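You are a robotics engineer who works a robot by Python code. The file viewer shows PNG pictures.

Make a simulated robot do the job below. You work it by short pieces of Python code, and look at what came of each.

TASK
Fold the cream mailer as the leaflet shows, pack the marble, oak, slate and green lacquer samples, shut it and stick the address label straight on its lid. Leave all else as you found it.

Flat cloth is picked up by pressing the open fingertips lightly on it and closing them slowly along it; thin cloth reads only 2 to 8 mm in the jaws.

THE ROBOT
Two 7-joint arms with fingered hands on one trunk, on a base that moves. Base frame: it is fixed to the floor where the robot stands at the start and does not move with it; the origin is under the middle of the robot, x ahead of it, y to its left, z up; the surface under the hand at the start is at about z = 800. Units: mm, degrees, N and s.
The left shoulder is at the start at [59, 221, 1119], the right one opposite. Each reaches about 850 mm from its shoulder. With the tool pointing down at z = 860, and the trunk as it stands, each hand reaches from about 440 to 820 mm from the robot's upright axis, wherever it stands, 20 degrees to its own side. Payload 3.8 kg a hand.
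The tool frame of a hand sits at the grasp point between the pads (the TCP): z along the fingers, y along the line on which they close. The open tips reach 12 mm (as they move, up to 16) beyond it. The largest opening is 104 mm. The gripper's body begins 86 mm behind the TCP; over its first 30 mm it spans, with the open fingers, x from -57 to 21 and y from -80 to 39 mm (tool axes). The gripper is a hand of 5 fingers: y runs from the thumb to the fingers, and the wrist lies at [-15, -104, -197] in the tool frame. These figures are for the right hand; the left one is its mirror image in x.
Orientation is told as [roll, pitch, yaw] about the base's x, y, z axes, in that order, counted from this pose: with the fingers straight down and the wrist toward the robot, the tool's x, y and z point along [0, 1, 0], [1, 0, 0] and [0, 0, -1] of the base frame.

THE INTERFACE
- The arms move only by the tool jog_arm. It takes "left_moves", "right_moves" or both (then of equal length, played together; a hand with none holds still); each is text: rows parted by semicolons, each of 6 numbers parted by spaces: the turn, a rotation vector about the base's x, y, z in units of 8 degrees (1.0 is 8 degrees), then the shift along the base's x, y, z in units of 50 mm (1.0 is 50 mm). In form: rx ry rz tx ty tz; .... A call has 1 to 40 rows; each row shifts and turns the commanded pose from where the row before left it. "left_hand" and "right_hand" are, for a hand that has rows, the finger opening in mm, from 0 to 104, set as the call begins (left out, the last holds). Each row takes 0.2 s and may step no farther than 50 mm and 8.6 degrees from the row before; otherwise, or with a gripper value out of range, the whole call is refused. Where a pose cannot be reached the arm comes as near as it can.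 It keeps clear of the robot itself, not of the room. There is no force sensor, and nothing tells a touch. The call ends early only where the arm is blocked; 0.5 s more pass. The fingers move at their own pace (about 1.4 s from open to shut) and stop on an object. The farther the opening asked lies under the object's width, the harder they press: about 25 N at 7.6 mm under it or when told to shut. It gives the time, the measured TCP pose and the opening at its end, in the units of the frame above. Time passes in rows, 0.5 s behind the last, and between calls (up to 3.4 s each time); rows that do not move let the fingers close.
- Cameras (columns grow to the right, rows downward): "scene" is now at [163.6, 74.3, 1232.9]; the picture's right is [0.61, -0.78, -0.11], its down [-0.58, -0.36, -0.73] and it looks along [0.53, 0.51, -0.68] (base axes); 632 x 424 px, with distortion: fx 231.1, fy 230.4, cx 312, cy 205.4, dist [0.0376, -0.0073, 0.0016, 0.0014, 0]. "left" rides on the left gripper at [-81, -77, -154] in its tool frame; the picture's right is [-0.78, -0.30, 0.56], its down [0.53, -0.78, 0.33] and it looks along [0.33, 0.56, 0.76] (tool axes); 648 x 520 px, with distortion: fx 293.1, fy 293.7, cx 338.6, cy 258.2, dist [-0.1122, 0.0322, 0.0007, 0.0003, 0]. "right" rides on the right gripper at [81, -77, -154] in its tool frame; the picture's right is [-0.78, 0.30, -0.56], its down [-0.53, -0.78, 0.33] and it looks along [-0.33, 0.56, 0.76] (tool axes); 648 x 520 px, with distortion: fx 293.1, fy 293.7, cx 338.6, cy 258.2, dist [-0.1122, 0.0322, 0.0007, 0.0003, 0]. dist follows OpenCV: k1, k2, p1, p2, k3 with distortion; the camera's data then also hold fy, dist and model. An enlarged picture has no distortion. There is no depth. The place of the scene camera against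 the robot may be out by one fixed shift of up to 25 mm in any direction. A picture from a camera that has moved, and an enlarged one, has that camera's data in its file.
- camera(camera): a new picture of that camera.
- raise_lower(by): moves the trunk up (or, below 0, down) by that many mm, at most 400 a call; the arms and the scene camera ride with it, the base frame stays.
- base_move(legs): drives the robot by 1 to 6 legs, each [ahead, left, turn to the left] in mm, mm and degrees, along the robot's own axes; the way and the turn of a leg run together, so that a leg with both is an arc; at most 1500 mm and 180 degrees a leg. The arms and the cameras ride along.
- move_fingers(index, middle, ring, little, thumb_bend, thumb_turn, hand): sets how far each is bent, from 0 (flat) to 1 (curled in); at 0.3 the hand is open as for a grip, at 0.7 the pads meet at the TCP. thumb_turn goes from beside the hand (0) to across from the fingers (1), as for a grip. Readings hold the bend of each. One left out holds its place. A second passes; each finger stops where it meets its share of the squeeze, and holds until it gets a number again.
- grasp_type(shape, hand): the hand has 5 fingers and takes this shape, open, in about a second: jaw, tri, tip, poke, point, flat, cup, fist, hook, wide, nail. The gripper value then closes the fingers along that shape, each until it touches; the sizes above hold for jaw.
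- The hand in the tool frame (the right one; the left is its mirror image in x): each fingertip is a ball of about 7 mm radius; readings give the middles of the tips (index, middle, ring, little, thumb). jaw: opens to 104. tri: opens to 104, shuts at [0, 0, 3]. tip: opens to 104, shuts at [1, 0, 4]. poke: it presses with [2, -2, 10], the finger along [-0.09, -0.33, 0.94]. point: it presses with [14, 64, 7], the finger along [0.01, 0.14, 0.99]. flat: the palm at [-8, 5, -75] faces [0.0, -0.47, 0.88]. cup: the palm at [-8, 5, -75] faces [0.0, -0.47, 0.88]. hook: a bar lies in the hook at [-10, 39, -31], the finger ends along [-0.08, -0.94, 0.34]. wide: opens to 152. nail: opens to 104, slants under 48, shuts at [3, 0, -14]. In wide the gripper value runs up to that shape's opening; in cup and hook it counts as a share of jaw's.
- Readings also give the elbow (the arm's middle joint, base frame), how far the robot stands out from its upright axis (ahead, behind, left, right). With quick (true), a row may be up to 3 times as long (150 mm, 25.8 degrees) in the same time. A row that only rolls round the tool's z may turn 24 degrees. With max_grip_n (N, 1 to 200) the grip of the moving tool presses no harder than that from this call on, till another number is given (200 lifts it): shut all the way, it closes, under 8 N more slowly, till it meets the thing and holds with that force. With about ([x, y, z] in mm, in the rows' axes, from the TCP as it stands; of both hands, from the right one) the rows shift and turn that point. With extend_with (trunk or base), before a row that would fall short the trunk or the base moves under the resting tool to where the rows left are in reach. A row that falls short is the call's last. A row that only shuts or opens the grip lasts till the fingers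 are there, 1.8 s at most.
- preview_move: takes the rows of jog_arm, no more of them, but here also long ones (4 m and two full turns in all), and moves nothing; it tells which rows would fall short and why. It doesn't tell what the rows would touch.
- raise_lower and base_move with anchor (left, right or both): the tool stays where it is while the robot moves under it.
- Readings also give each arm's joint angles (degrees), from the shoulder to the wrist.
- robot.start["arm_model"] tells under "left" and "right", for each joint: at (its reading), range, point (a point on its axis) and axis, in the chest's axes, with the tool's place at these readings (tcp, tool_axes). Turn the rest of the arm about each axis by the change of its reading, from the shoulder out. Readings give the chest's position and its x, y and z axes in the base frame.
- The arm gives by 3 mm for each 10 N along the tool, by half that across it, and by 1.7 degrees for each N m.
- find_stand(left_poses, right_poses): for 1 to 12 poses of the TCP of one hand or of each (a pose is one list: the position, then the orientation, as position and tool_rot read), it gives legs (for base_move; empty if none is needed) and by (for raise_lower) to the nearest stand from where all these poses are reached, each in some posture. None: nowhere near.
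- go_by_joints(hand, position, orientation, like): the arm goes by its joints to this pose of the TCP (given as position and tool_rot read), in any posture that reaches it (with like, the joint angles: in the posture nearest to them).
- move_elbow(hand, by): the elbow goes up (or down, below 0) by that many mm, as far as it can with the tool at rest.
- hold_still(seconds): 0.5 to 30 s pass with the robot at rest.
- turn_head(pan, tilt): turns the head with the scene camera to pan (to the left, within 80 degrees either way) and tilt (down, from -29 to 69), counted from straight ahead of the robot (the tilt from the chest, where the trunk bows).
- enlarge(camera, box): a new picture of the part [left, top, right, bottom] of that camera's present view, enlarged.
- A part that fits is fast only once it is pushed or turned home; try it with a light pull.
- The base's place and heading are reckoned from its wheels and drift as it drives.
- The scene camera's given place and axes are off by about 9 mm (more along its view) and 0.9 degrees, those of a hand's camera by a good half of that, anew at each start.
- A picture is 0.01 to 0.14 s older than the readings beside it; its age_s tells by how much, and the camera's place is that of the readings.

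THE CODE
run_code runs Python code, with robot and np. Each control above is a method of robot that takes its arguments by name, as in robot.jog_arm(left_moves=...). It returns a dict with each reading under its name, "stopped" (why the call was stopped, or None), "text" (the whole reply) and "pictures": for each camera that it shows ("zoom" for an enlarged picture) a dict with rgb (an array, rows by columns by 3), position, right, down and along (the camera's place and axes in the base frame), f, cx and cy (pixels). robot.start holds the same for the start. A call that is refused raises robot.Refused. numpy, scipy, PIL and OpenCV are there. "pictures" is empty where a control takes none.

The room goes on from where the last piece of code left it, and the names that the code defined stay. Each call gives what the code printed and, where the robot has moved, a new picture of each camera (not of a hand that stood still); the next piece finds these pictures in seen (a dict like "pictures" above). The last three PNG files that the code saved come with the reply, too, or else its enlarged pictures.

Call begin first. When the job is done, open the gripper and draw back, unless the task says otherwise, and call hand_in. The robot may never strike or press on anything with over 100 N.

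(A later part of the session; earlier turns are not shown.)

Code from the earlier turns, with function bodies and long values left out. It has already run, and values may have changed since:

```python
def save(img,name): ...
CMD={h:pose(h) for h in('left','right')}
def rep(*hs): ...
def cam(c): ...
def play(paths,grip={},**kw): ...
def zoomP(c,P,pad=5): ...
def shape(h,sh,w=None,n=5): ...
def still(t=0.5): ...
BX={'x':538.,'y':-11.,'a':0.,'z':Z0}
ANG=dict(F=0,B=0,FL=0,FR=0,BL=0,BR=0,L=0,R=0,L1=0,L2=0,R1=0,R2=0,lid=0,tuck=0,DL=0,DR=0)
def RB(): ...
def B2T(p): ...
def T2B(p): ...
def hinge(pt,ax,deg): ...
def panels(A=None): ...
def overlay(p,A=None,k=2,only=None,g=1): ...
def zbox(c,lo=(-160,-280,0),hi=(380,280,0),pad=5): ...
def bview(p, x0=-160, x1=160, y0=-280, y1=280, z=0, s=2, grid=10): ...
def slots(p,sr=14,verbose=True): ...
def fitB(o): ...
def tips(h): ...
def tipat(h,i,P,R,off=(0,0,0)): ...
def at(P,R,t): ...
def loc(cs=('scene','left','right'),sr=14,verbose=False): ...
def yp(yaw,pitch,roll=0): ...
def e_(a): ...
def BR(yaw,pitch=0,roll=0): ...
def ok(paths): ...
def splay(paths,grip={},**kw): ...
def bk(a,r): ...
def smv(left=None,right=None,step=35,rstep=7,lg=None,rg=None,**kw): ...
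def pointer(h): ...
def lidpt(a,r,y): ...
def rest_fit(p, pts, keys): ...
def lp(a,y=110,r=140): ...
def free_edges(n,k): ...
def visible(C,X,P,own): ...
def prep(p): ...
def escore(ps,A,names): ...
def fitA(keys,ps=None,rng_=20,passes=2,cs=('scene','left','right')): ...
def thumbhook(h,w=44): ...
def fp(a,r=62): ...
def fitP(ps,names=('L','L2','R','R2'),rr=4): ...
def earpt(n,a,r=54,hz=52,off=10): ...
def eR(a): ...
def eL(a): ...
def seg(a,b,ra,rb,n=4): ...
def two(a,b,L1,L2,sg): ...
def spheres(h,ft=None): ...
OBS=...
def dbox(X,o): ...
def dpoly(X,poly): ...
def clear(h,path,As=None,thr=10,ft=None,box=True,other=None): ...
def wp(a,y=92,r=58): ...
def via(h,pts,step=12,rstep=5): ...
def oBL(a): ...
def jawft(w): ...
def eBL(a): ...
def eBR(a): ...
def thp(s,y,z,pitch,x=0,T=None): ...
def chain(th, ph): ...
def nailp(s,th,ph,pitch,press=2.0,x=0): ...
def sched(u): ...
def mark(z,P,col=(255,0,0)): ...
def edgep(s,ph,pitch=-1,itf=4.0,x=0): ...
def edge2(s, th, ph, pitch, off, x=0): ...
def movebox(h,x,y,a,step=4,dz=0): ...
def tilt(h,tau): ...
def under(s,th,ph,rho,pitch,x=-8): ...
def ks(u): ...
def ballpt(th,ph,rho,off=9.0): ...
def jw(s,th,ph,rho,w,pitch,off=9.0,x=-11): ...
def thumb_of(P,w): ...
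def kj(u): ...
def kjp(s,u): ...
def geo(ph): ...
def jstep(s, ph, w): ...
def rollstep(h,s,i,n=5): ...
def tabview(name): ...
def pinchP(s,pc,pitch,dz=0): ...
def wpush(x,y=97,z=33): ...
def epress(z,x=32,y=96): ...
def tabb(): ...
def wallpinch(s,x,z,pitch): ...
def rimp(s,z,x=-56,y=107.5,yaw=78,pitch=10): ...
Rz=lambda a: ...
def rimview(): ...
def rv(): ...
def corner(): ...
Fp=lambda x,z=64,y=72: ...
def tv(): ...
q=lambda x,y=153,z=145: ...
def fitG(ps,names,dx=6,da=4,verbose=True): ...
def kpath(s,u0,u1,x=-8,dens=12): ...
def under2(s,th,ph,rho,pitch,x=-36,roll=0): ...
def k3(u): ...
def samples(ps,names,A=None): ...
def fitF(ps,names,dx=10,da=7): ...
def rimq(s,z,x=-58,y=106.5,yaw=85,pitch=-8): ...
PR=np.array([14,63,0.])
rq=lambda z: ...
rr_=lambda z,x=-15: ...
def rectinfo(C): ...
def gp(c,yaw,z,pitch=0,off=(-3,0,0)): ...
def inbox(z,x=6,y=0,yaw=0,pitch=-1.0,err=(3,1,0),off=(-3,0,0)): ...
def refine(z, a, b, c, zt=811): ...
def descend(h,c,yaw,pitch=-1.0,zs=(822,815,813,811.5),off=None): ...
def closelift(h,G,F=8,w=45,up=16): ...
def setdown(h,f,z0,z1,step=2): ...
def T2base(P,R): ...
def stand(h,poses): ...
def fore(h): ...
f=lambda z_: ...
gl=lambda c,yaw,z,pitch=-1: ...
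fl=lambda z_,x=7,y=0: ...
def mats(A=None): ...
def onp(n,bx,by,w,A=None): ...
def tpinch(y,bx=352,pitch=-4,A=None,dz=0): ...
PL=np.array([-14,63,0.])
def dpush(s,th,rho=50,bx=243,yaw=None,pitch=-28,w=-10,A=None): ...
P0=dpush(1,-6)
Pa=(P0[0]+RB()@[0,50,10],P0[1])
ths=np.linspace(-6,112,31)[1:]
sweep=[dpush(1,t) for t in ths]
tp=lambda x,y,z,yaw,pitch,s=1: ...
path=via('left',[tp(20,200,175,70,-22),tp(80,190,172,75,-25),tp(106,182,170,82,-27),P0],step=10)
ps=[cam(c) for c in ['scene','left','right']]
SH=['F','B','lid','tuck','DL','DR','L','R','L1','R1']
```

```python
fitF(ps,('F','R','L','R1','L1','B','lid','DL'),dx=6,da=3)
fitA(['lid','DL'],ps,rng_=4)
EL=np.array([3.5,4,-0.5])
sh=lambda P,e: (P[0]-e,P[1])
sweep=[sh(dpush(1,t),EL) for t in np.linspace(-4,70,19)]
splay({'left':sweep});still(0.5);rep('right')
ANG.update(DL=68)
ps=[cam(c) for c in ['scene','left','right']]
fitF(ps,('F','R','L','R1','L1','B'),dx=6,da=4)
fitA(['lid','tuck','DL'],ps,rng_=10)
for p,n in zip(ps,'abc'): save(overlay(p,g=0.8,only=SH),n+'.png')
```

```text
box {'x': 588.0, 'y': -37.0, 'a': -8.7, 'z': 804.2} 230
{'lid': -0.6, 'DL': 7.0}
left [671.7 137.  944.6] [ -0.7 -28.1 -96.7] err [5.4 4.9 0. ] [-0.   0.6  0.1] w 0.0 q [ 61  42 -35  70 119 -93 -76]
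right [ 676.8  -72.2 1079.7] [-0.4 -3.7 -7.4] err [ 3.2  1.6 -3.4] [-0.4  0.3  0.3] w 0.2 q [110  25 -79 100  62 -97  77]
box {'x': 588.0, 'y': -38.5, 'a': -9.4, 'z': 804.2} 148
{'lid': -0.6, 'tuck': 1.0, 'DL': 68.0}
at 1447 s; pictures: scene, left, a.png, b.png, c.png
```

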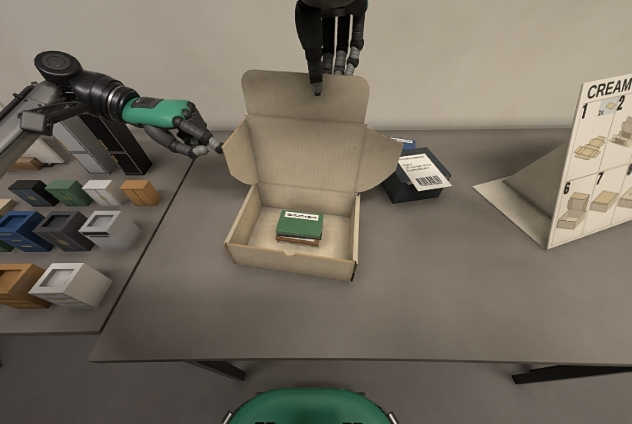

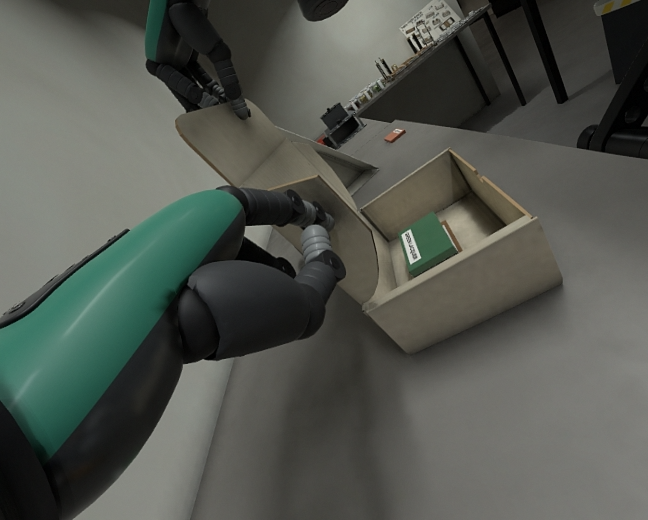

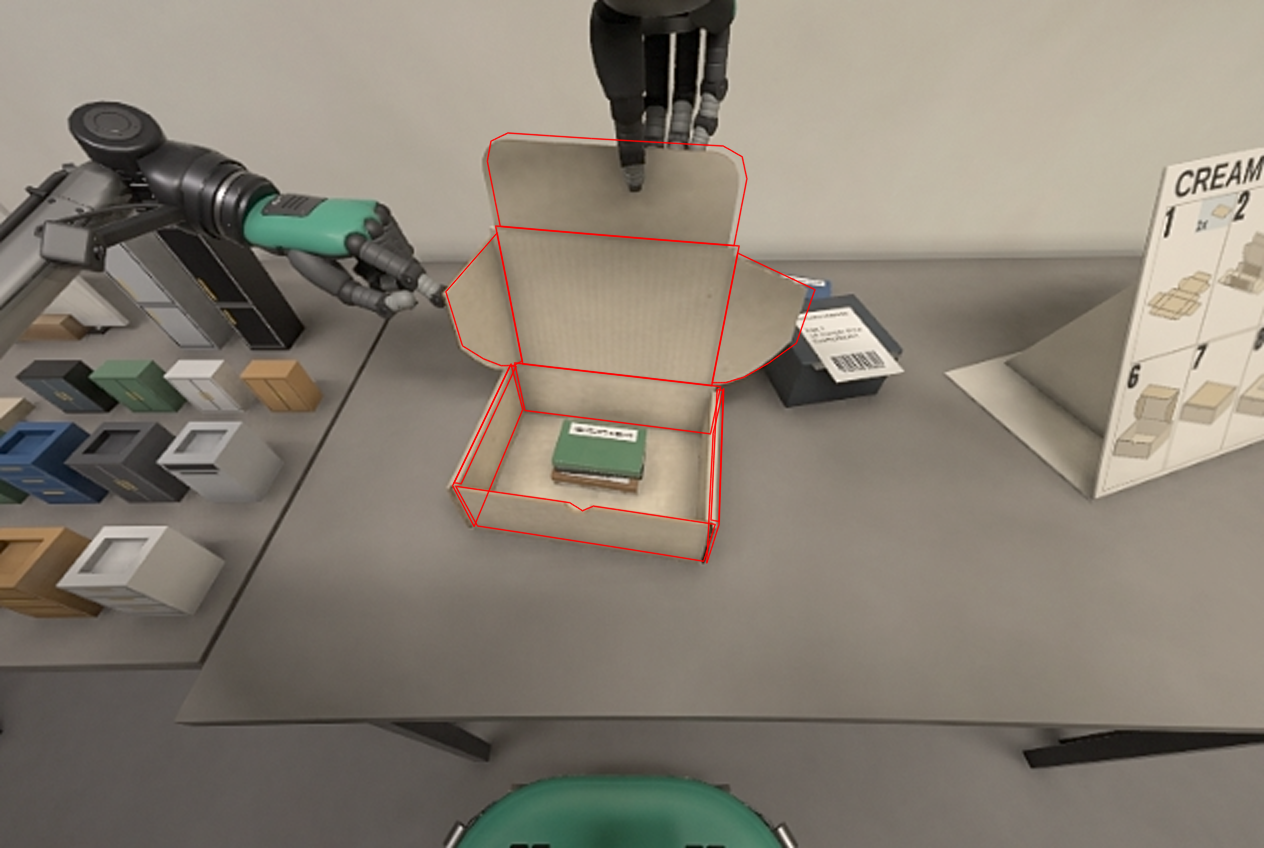

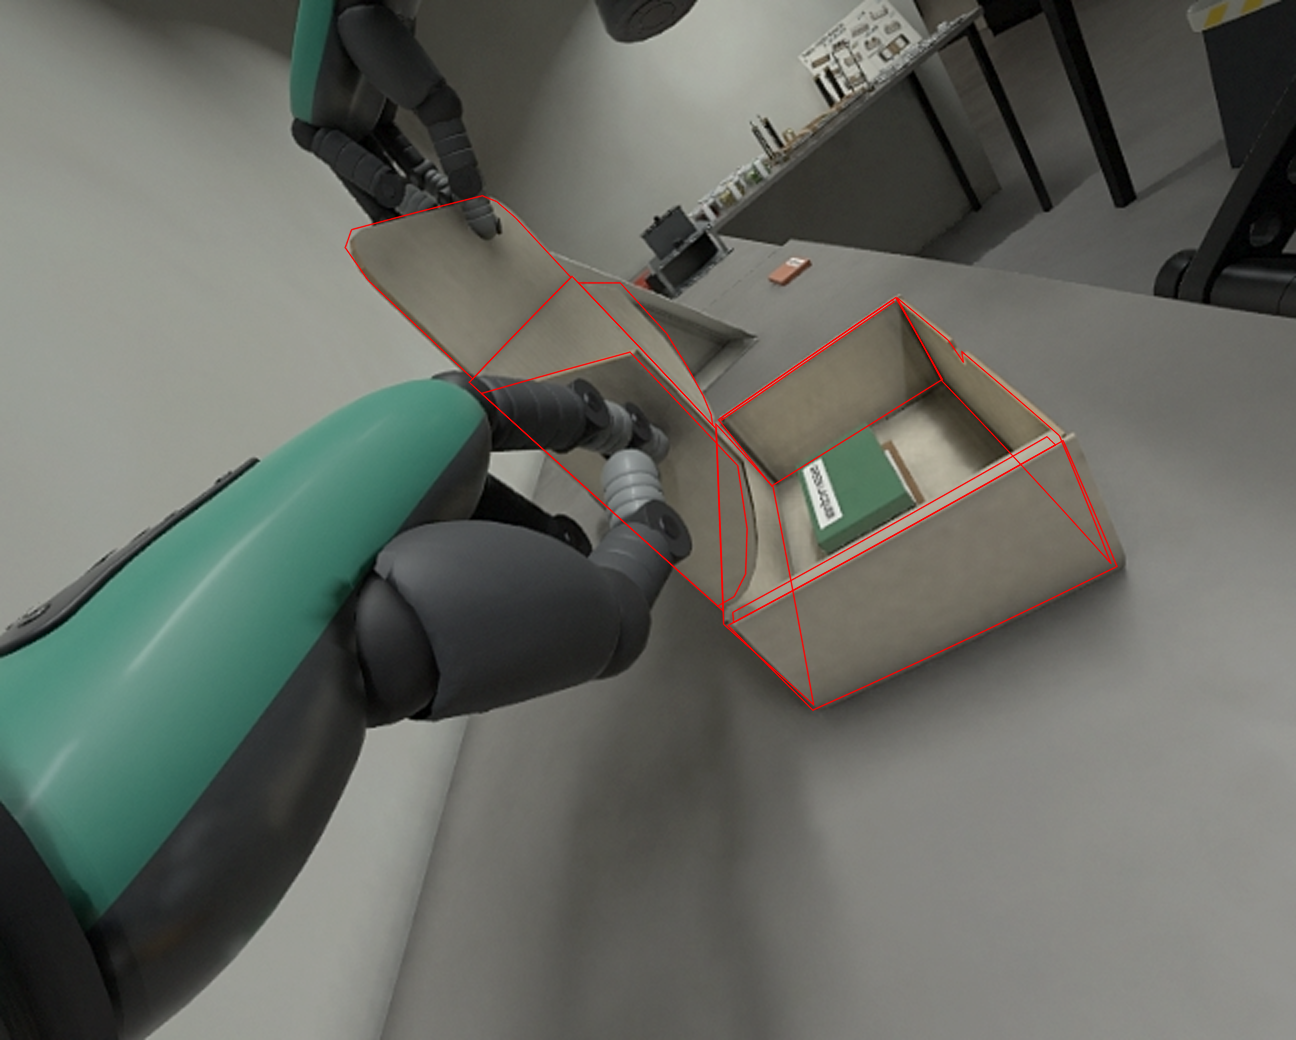

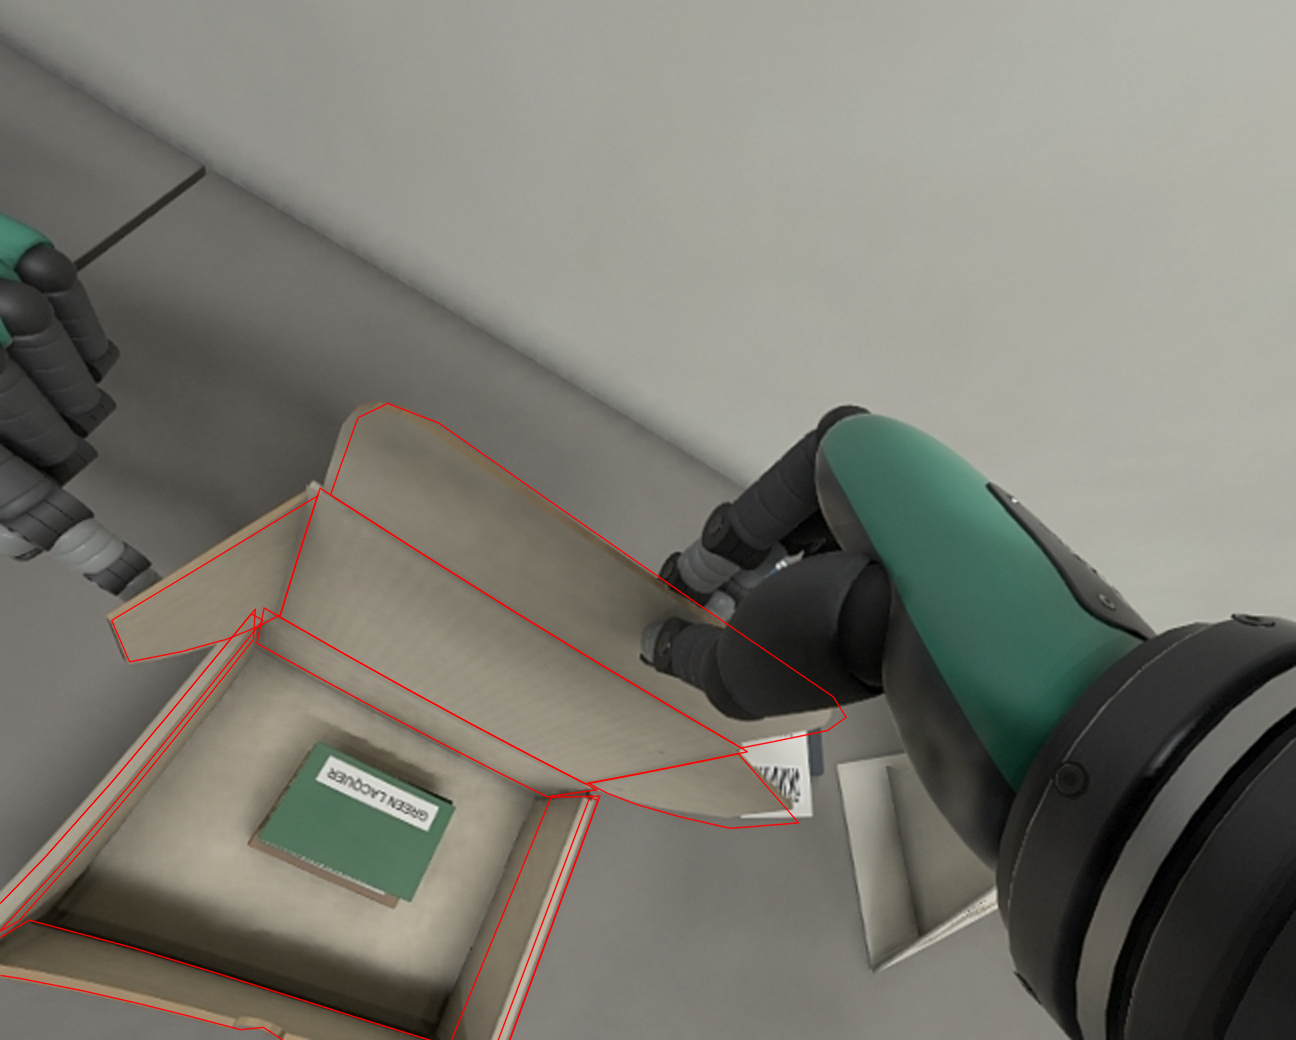

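```python
import inspect
print(BX, ANG, EL)
rep()
```

```text
{'x': np.float64(588.0), 'y': np.float64(-38.5), 'a': np.float64(-9.45), 'z': np.float64(804.1809212199098)} {'F': np.float64(89.0), 'B': np.float64(87.0), 'FL': np.float64(92.0), 'FR': 90, 'BL': np.float64(92.0), 'BR': 90, 'L': 90, 'R': 90, 'L1': 88, 'L2': 92, 'R1': 85, 'R2': 95, 'lid': np.float64(-0.5999999999999992), 'tuck': np.float64(1.0), 'DL': np.float64(68.0), 'DR': np.float64(5.0)} [ 3.5  4.  -0.5]
left [671.7 137.4 944.1] [ -0.7 -28.1 -96.7] err [ 5.4  5.3 -0.5] [-0.   0.6  0.1] w 0.0 q [ 61  42 -35  70 119 -93 -76]
right [ 676.8  -72.2 1079.7] [-0.4 -3.7 -7.4] err [ 3.2  1.6 -3.4] [-0.4  0.3  0.3] w 0.2 q [110  25 -79 100  62 -97  77]
at 1447 s; pictures: none, as the robot has not moved
```

```python
ps=[cam(c) for c in ('scene','left','right')]
save(overlay(ps[0],k=2,only=SH),'a.png');save(overlay(ps[1],k=2,only=SH),'b.png');save(overlay(ps[2],k=2,only=SH),'c.png')
print(SH)
print(OBS)
```

```text
['F', 'B', 'lid', 'tuck', 'DL', 'DR', 'L', 'R', 'L1', 'R1']
{'models': ([670, 505, 835], [230, 200, 35], 0), 'tall': ([825, 445, 890], [35, 60, 90], 0), 'disp': ([752, -302, 840], [55, 58, 40], 11), 'leaflet': ([740, -640, 920], [150, 180, 120], 0), 'table': ([700, 0, 780], [324, 900, 21], 0), 'label': ([721, -309, 876], [60, 40, 5], 10), 'terra': ([448, -719, 806], [28, 45, 5], 0), 'wall': ([1057, 0, 1000], [50, 1500, 500], 0), 'blue': ([930, -330, 806], [30, 47, 5], 0)}
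at 1447 s; pictures: a.png, b.png, c.png
```

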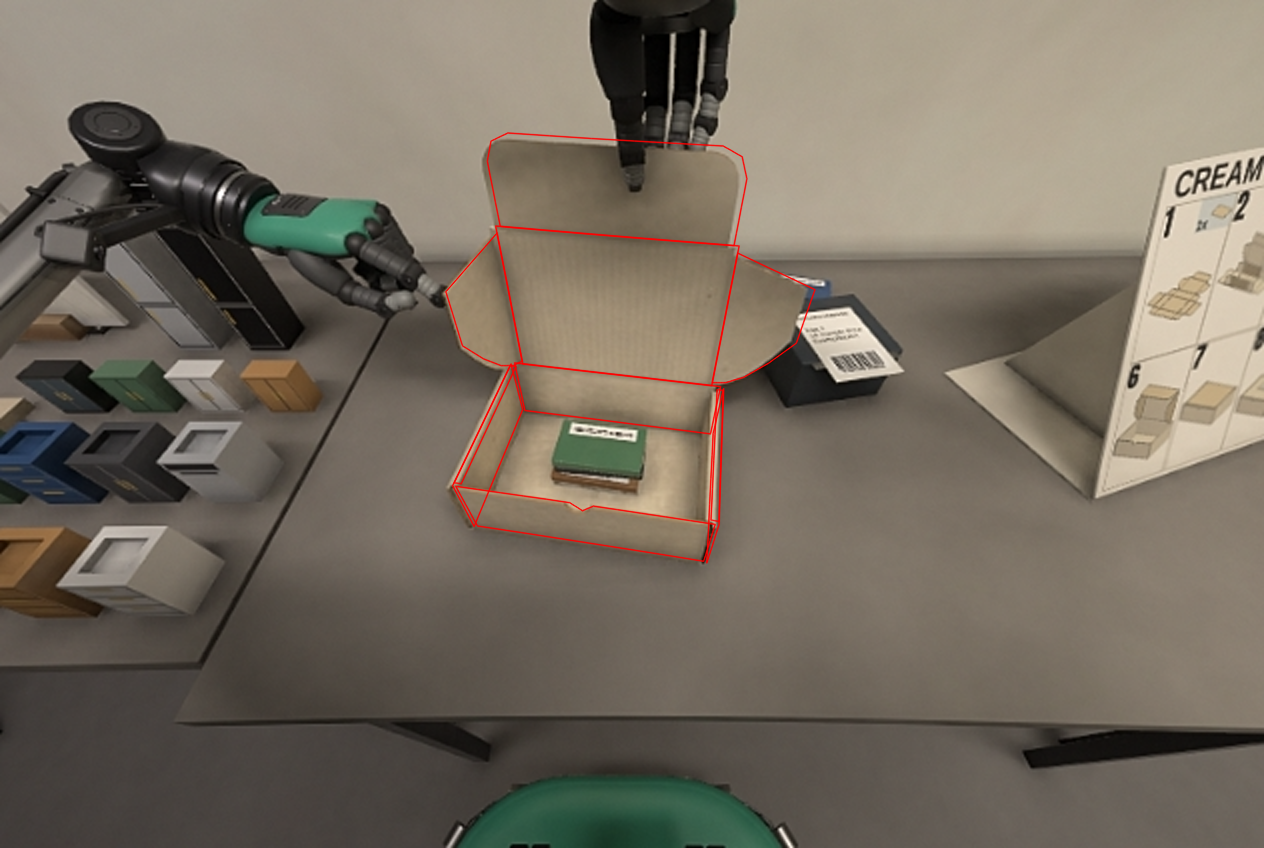

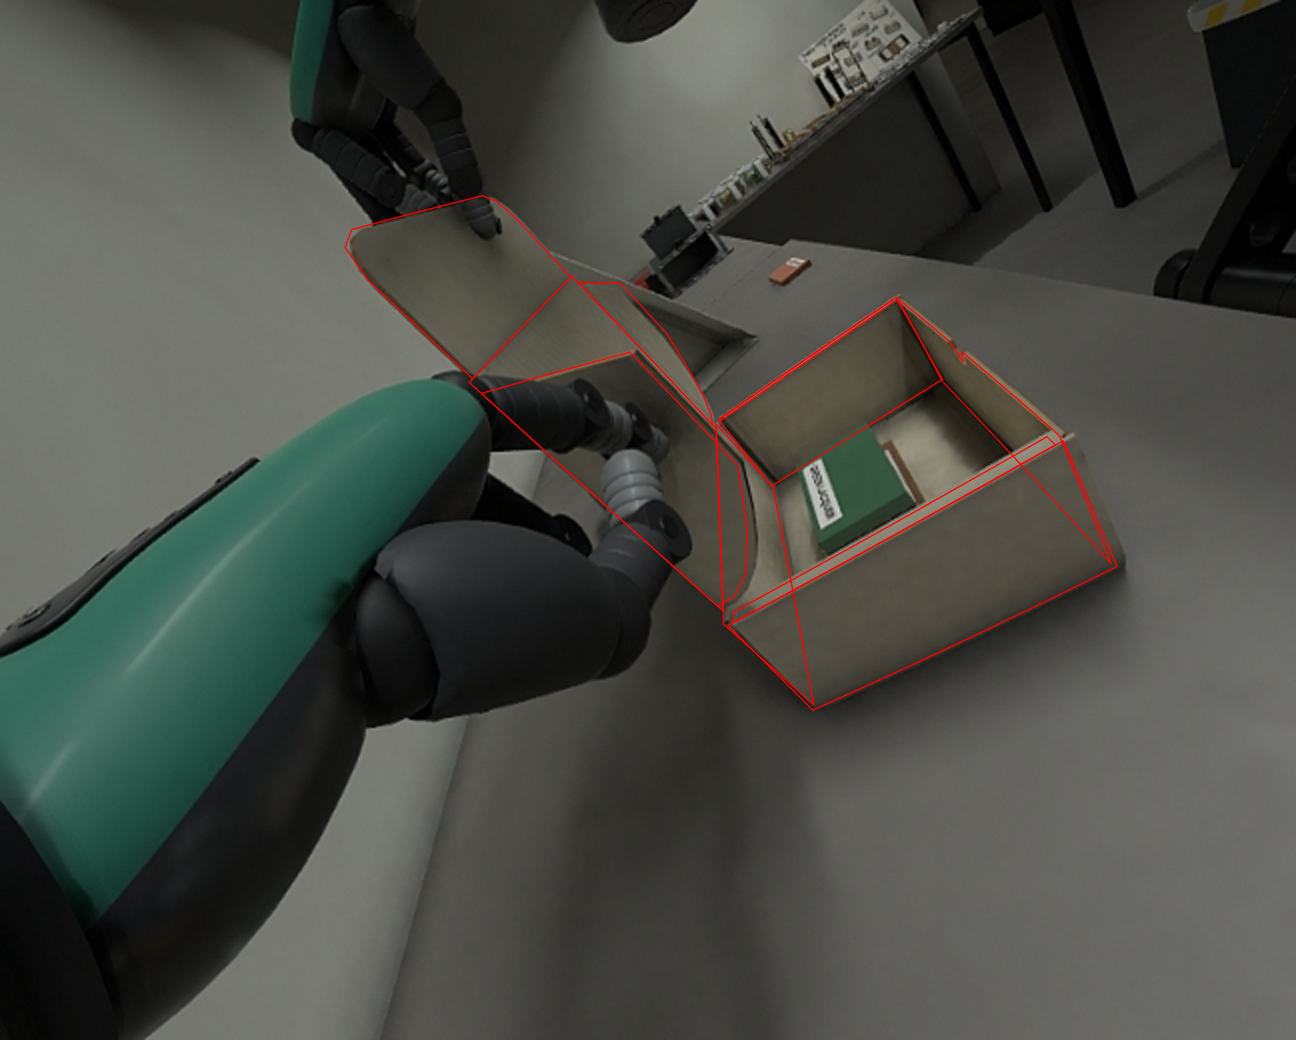

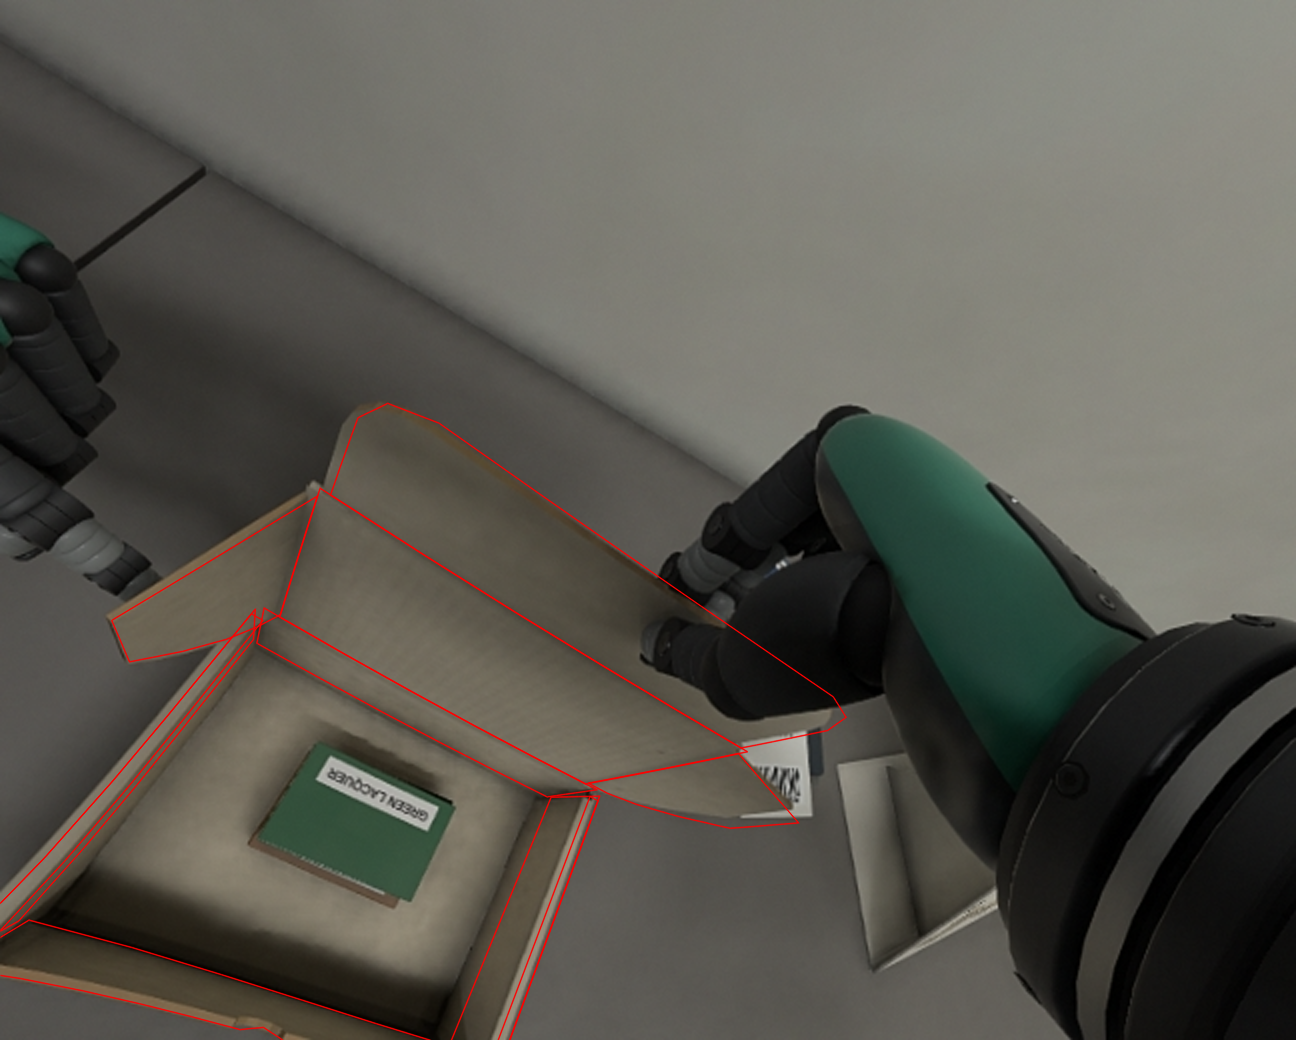

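```python
yw=lambda t: np.interp(t,[0,60,70,110,140],[92,90,88.4,76,62])
ths=np.arange(72,141,2.5)
path=[sh(dpush(1,t,yaw=yw(t)),EL) for t in ths]
clear('left',[(p+EL,R) for p,R in path],[{'DL':t} for t in ths],thr=12)
ok({'left':path})
n=np.searchsorted(ths,110)
splay({'left':path[:n+1]})
ANG['DL']=ths[n]
ps=fitA(['lid','tuck','DL'],rng_=8)
save(overlay(ps[0],k=2,only=SH),'a.png');save(overlay(ps[2],k=2,only=SH),'b.png')
```

```text
clear left {'index/DL': (1, 27)}
left [646.1 104.3 944.3] [ -0.7 -28.2 -84.1] err [ 2.7  5.7 -0.7] [-0.3  0.6  0.1] w 96.0 q [ 49  51 -32  92 118 -73 -64]
{'lid': -0.6, 'tuck': 1.0, 'DL': 112.0}
at 1451 s; pictures: scene, left, a.png, b.png
```

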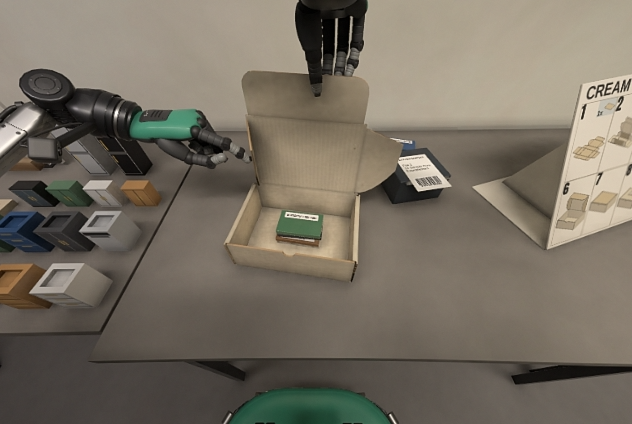

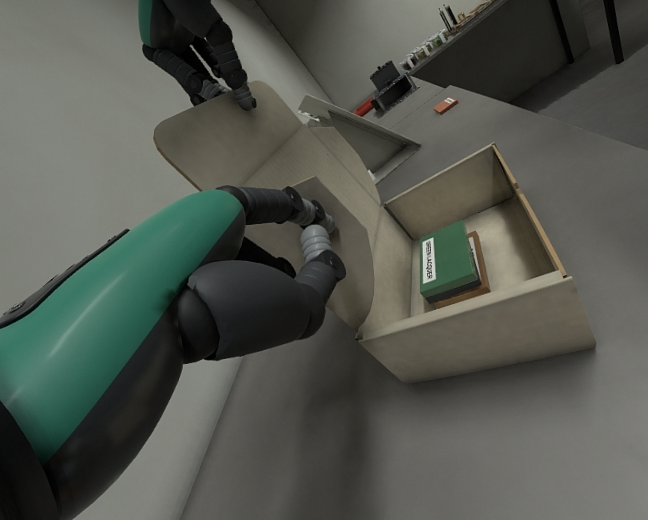

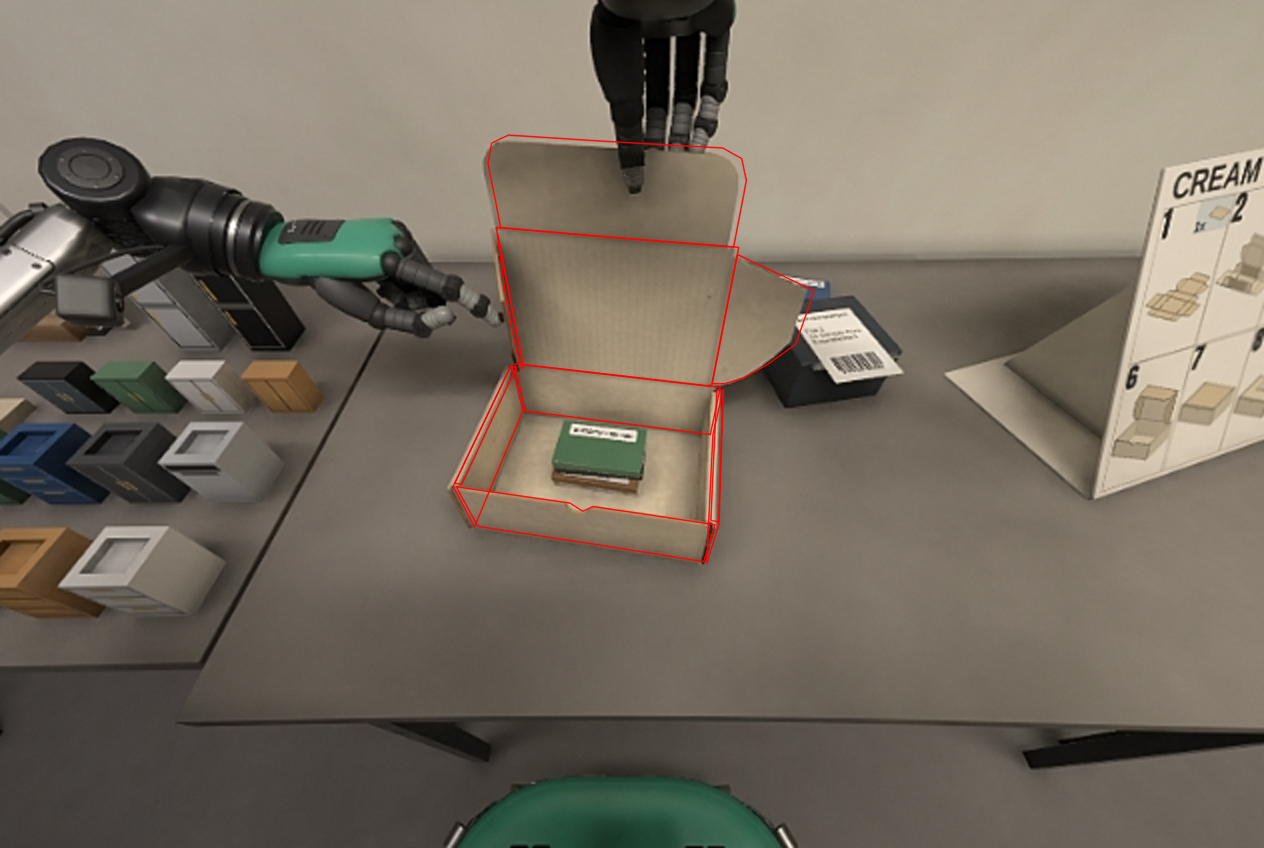

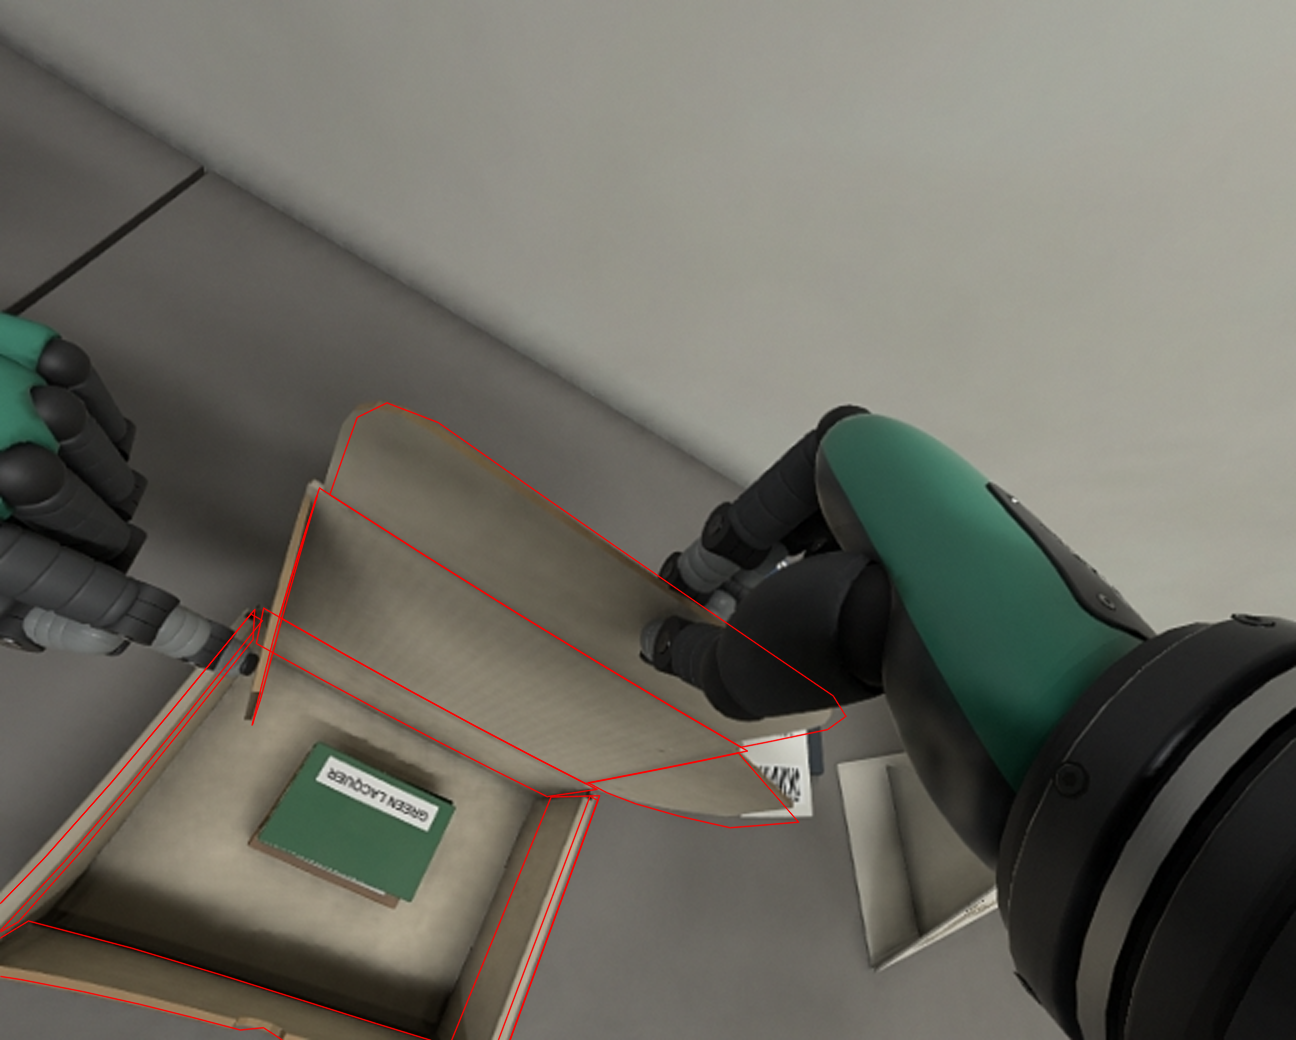

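```python
EL=np.array([3,4.5,-0.5])
dl=lambda t,**k: sh(dpush(1,t,yaw=yw(t),**k),EL)
splay({'left':[dl(t) for t in np.arange(112,130.1,2.25)]})
ANG['DL']=130
ps=fitA(['lid','tuck','DL'],rng_=8)
save(overlay(ps[2],k=2,only=SH),'a.png')
splay({'left':[dl(t) for t in np.arange(127,69,-3.)]})
ANG['DL']=88
ps=fitA(['lid','tuck','DL'],rng_=14)
save(overlay(ps[2],k=2,only=SH),'b.png')
```

```text
left [641.7  87.1 942.5] [ -0.4 -28.5 -75.9] err [ 3.4  4.  -2.1] [-0.6  0.2  0. ] w 0.3 q [ 44  55 -30 102 115 -61 -55]
{'lid': -1.6, 'tuck': 5.0, 'DL': 131.0}
left [674.6 132.7 944.2] [ -0.5 -28.2 -97.8] err [ 3.9  3.9 -1. ] [-0.1  0.5 -0.2] w 96.0 q [ 62  41 -35  68 119 -94 -77]
{'lid': -1.6, 'tuck': 5.0, 'DL': 89.0}
at 1458 s; pictures: scene, left, a.png, b.png
```

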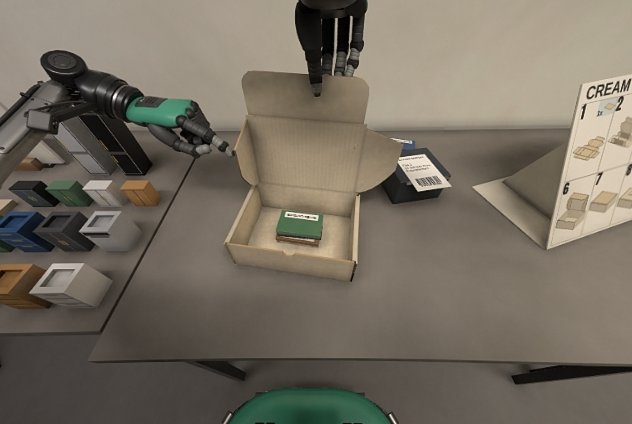

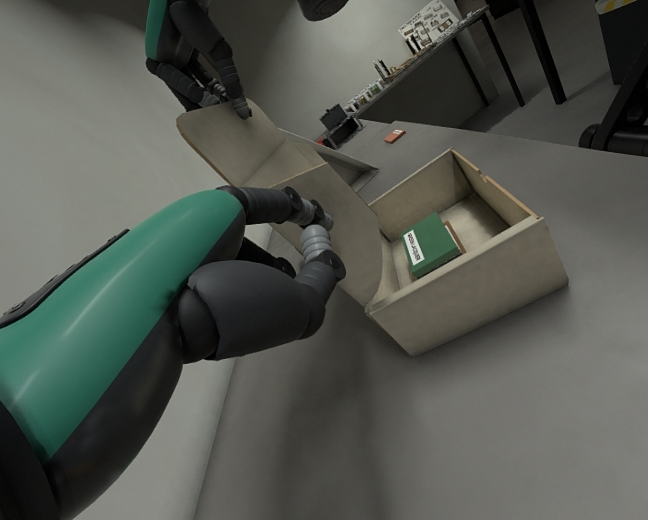

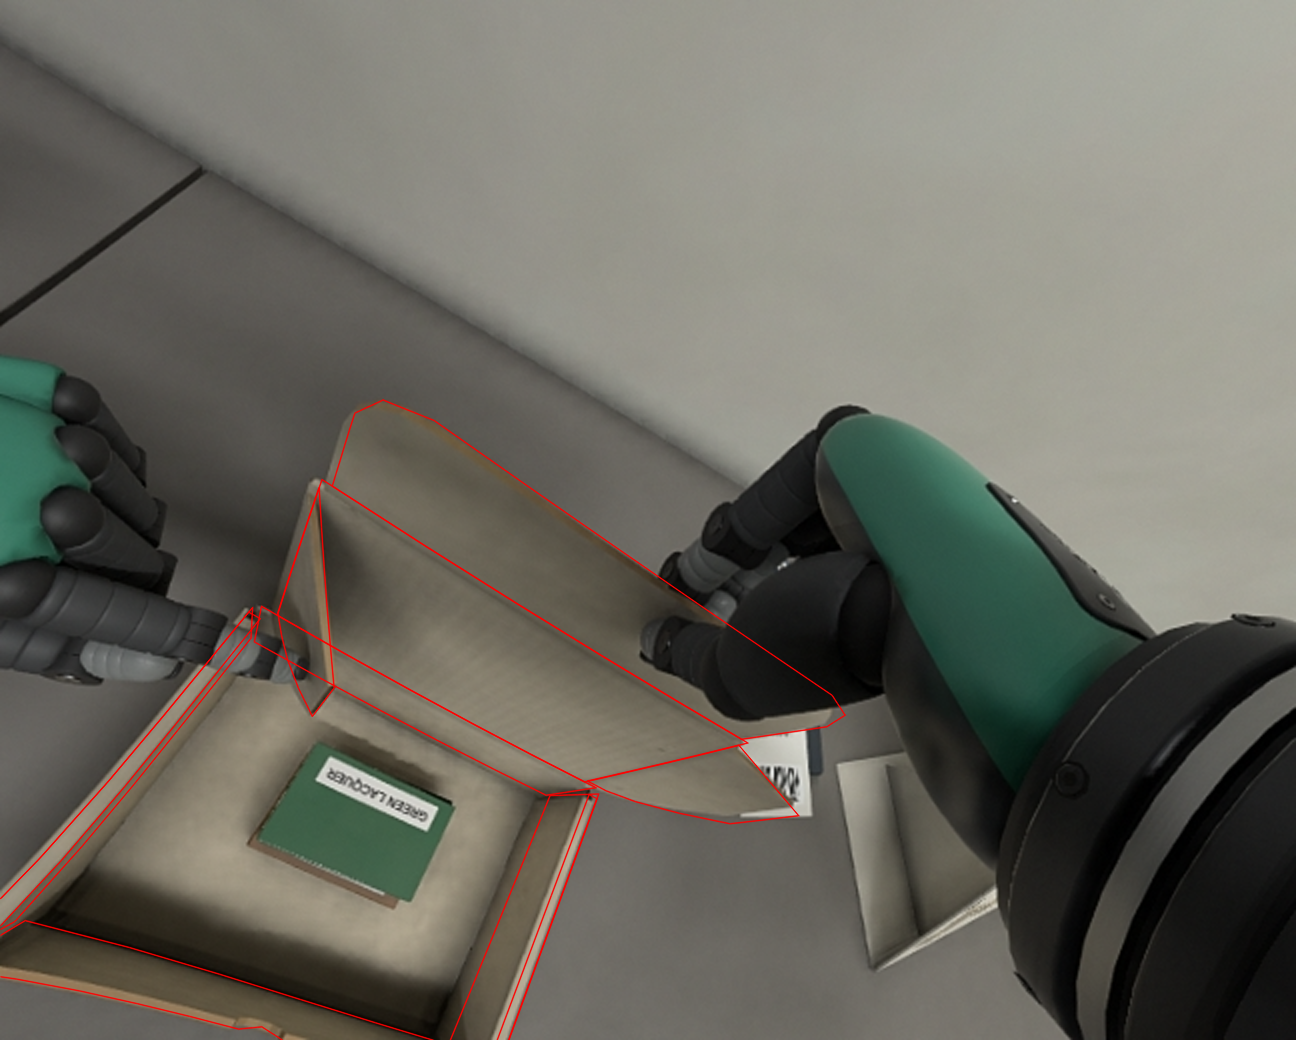

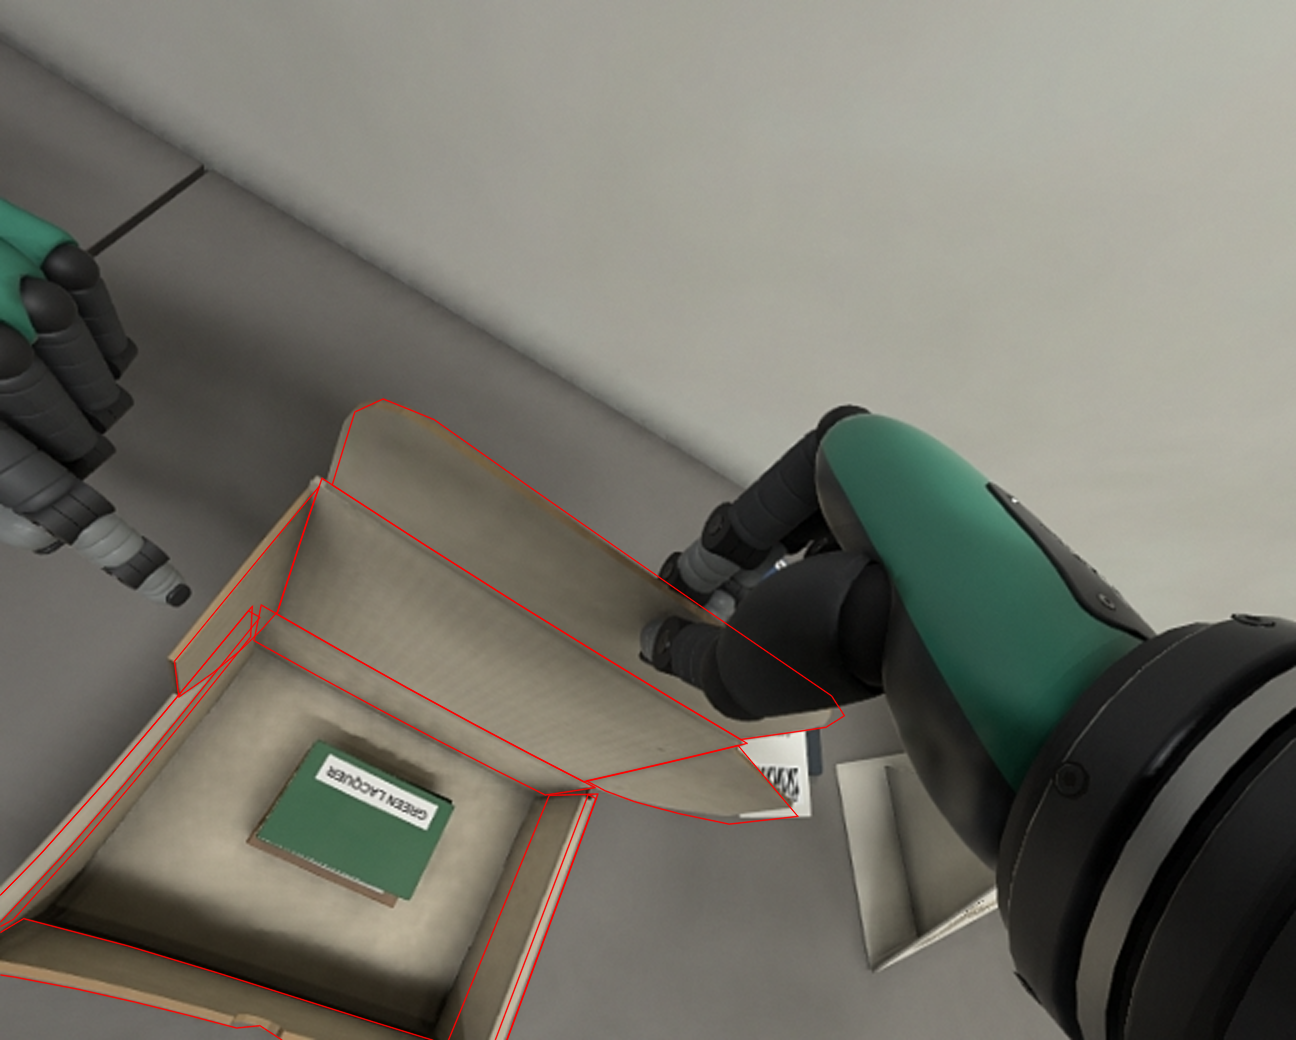

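```python
fitF(ps,('F','R','L','R1','L1','B'),dx=4,da=2)
ps=fitA(['lid','tuck','DL'],ps,rng_=6)
splay({'left':[dl(t) for t in np.r_[np.arange(75,125,4.),np.arange(125,136.1,2.2)]]})
ANG['DL']=136
ps=fitA(['lid','tuck','DL'],rng_=8)
save(overlay(ps[2],k=2,only=SH),'a.png')
splay({'left':[dl(t) for t in np.arange(133,69,-3.)]})
ANG['DL']=92
ps=[cam(c) for c in ('scene','left','right')]
fitF(ps,('F','R','L','R1','L1','B'),dx=4,da=2)
ps=fitA(['lid','tuck','DL'],ps,rng_=10)
save(overlay(ps[2],k=2,only=SH),'b.png')
```

```text
box {'x': 587.0, 'y': -38.5, 'a': -10.4, 'z': 804.2} 138
{'lid': -1.6, 'tuck': 5.0, 'DL': 88.0}
left [645.3  81.7 944.9] [ -0.5 -28.4 -74. ] err [ 5.   4.8 -0.2] [-0.5  0.3  0.1] w 96.0 q [ 44  55 -31 103 113 -59 -53]
{'lid': -3.6, 'tuck': 10.0, 'DL': 132.0}
left [677.7 130.9 945.6] [ -0.5 -28.3 -98.5] err [ 1.6  4.3 -0.8] [-0.2  0.5  0.1] w 96.0 q [ 64  39 -36  66 118 -95 -78]
box {'x': 592.5, 'y': -33.5, 'a': -11.9, 'z': 804.2} 137
{'lid': -2.6, 'tuck': 11.0, 'DL': 97.0}
at 1467 s; pictures: scene, left, a.png, b.png
```

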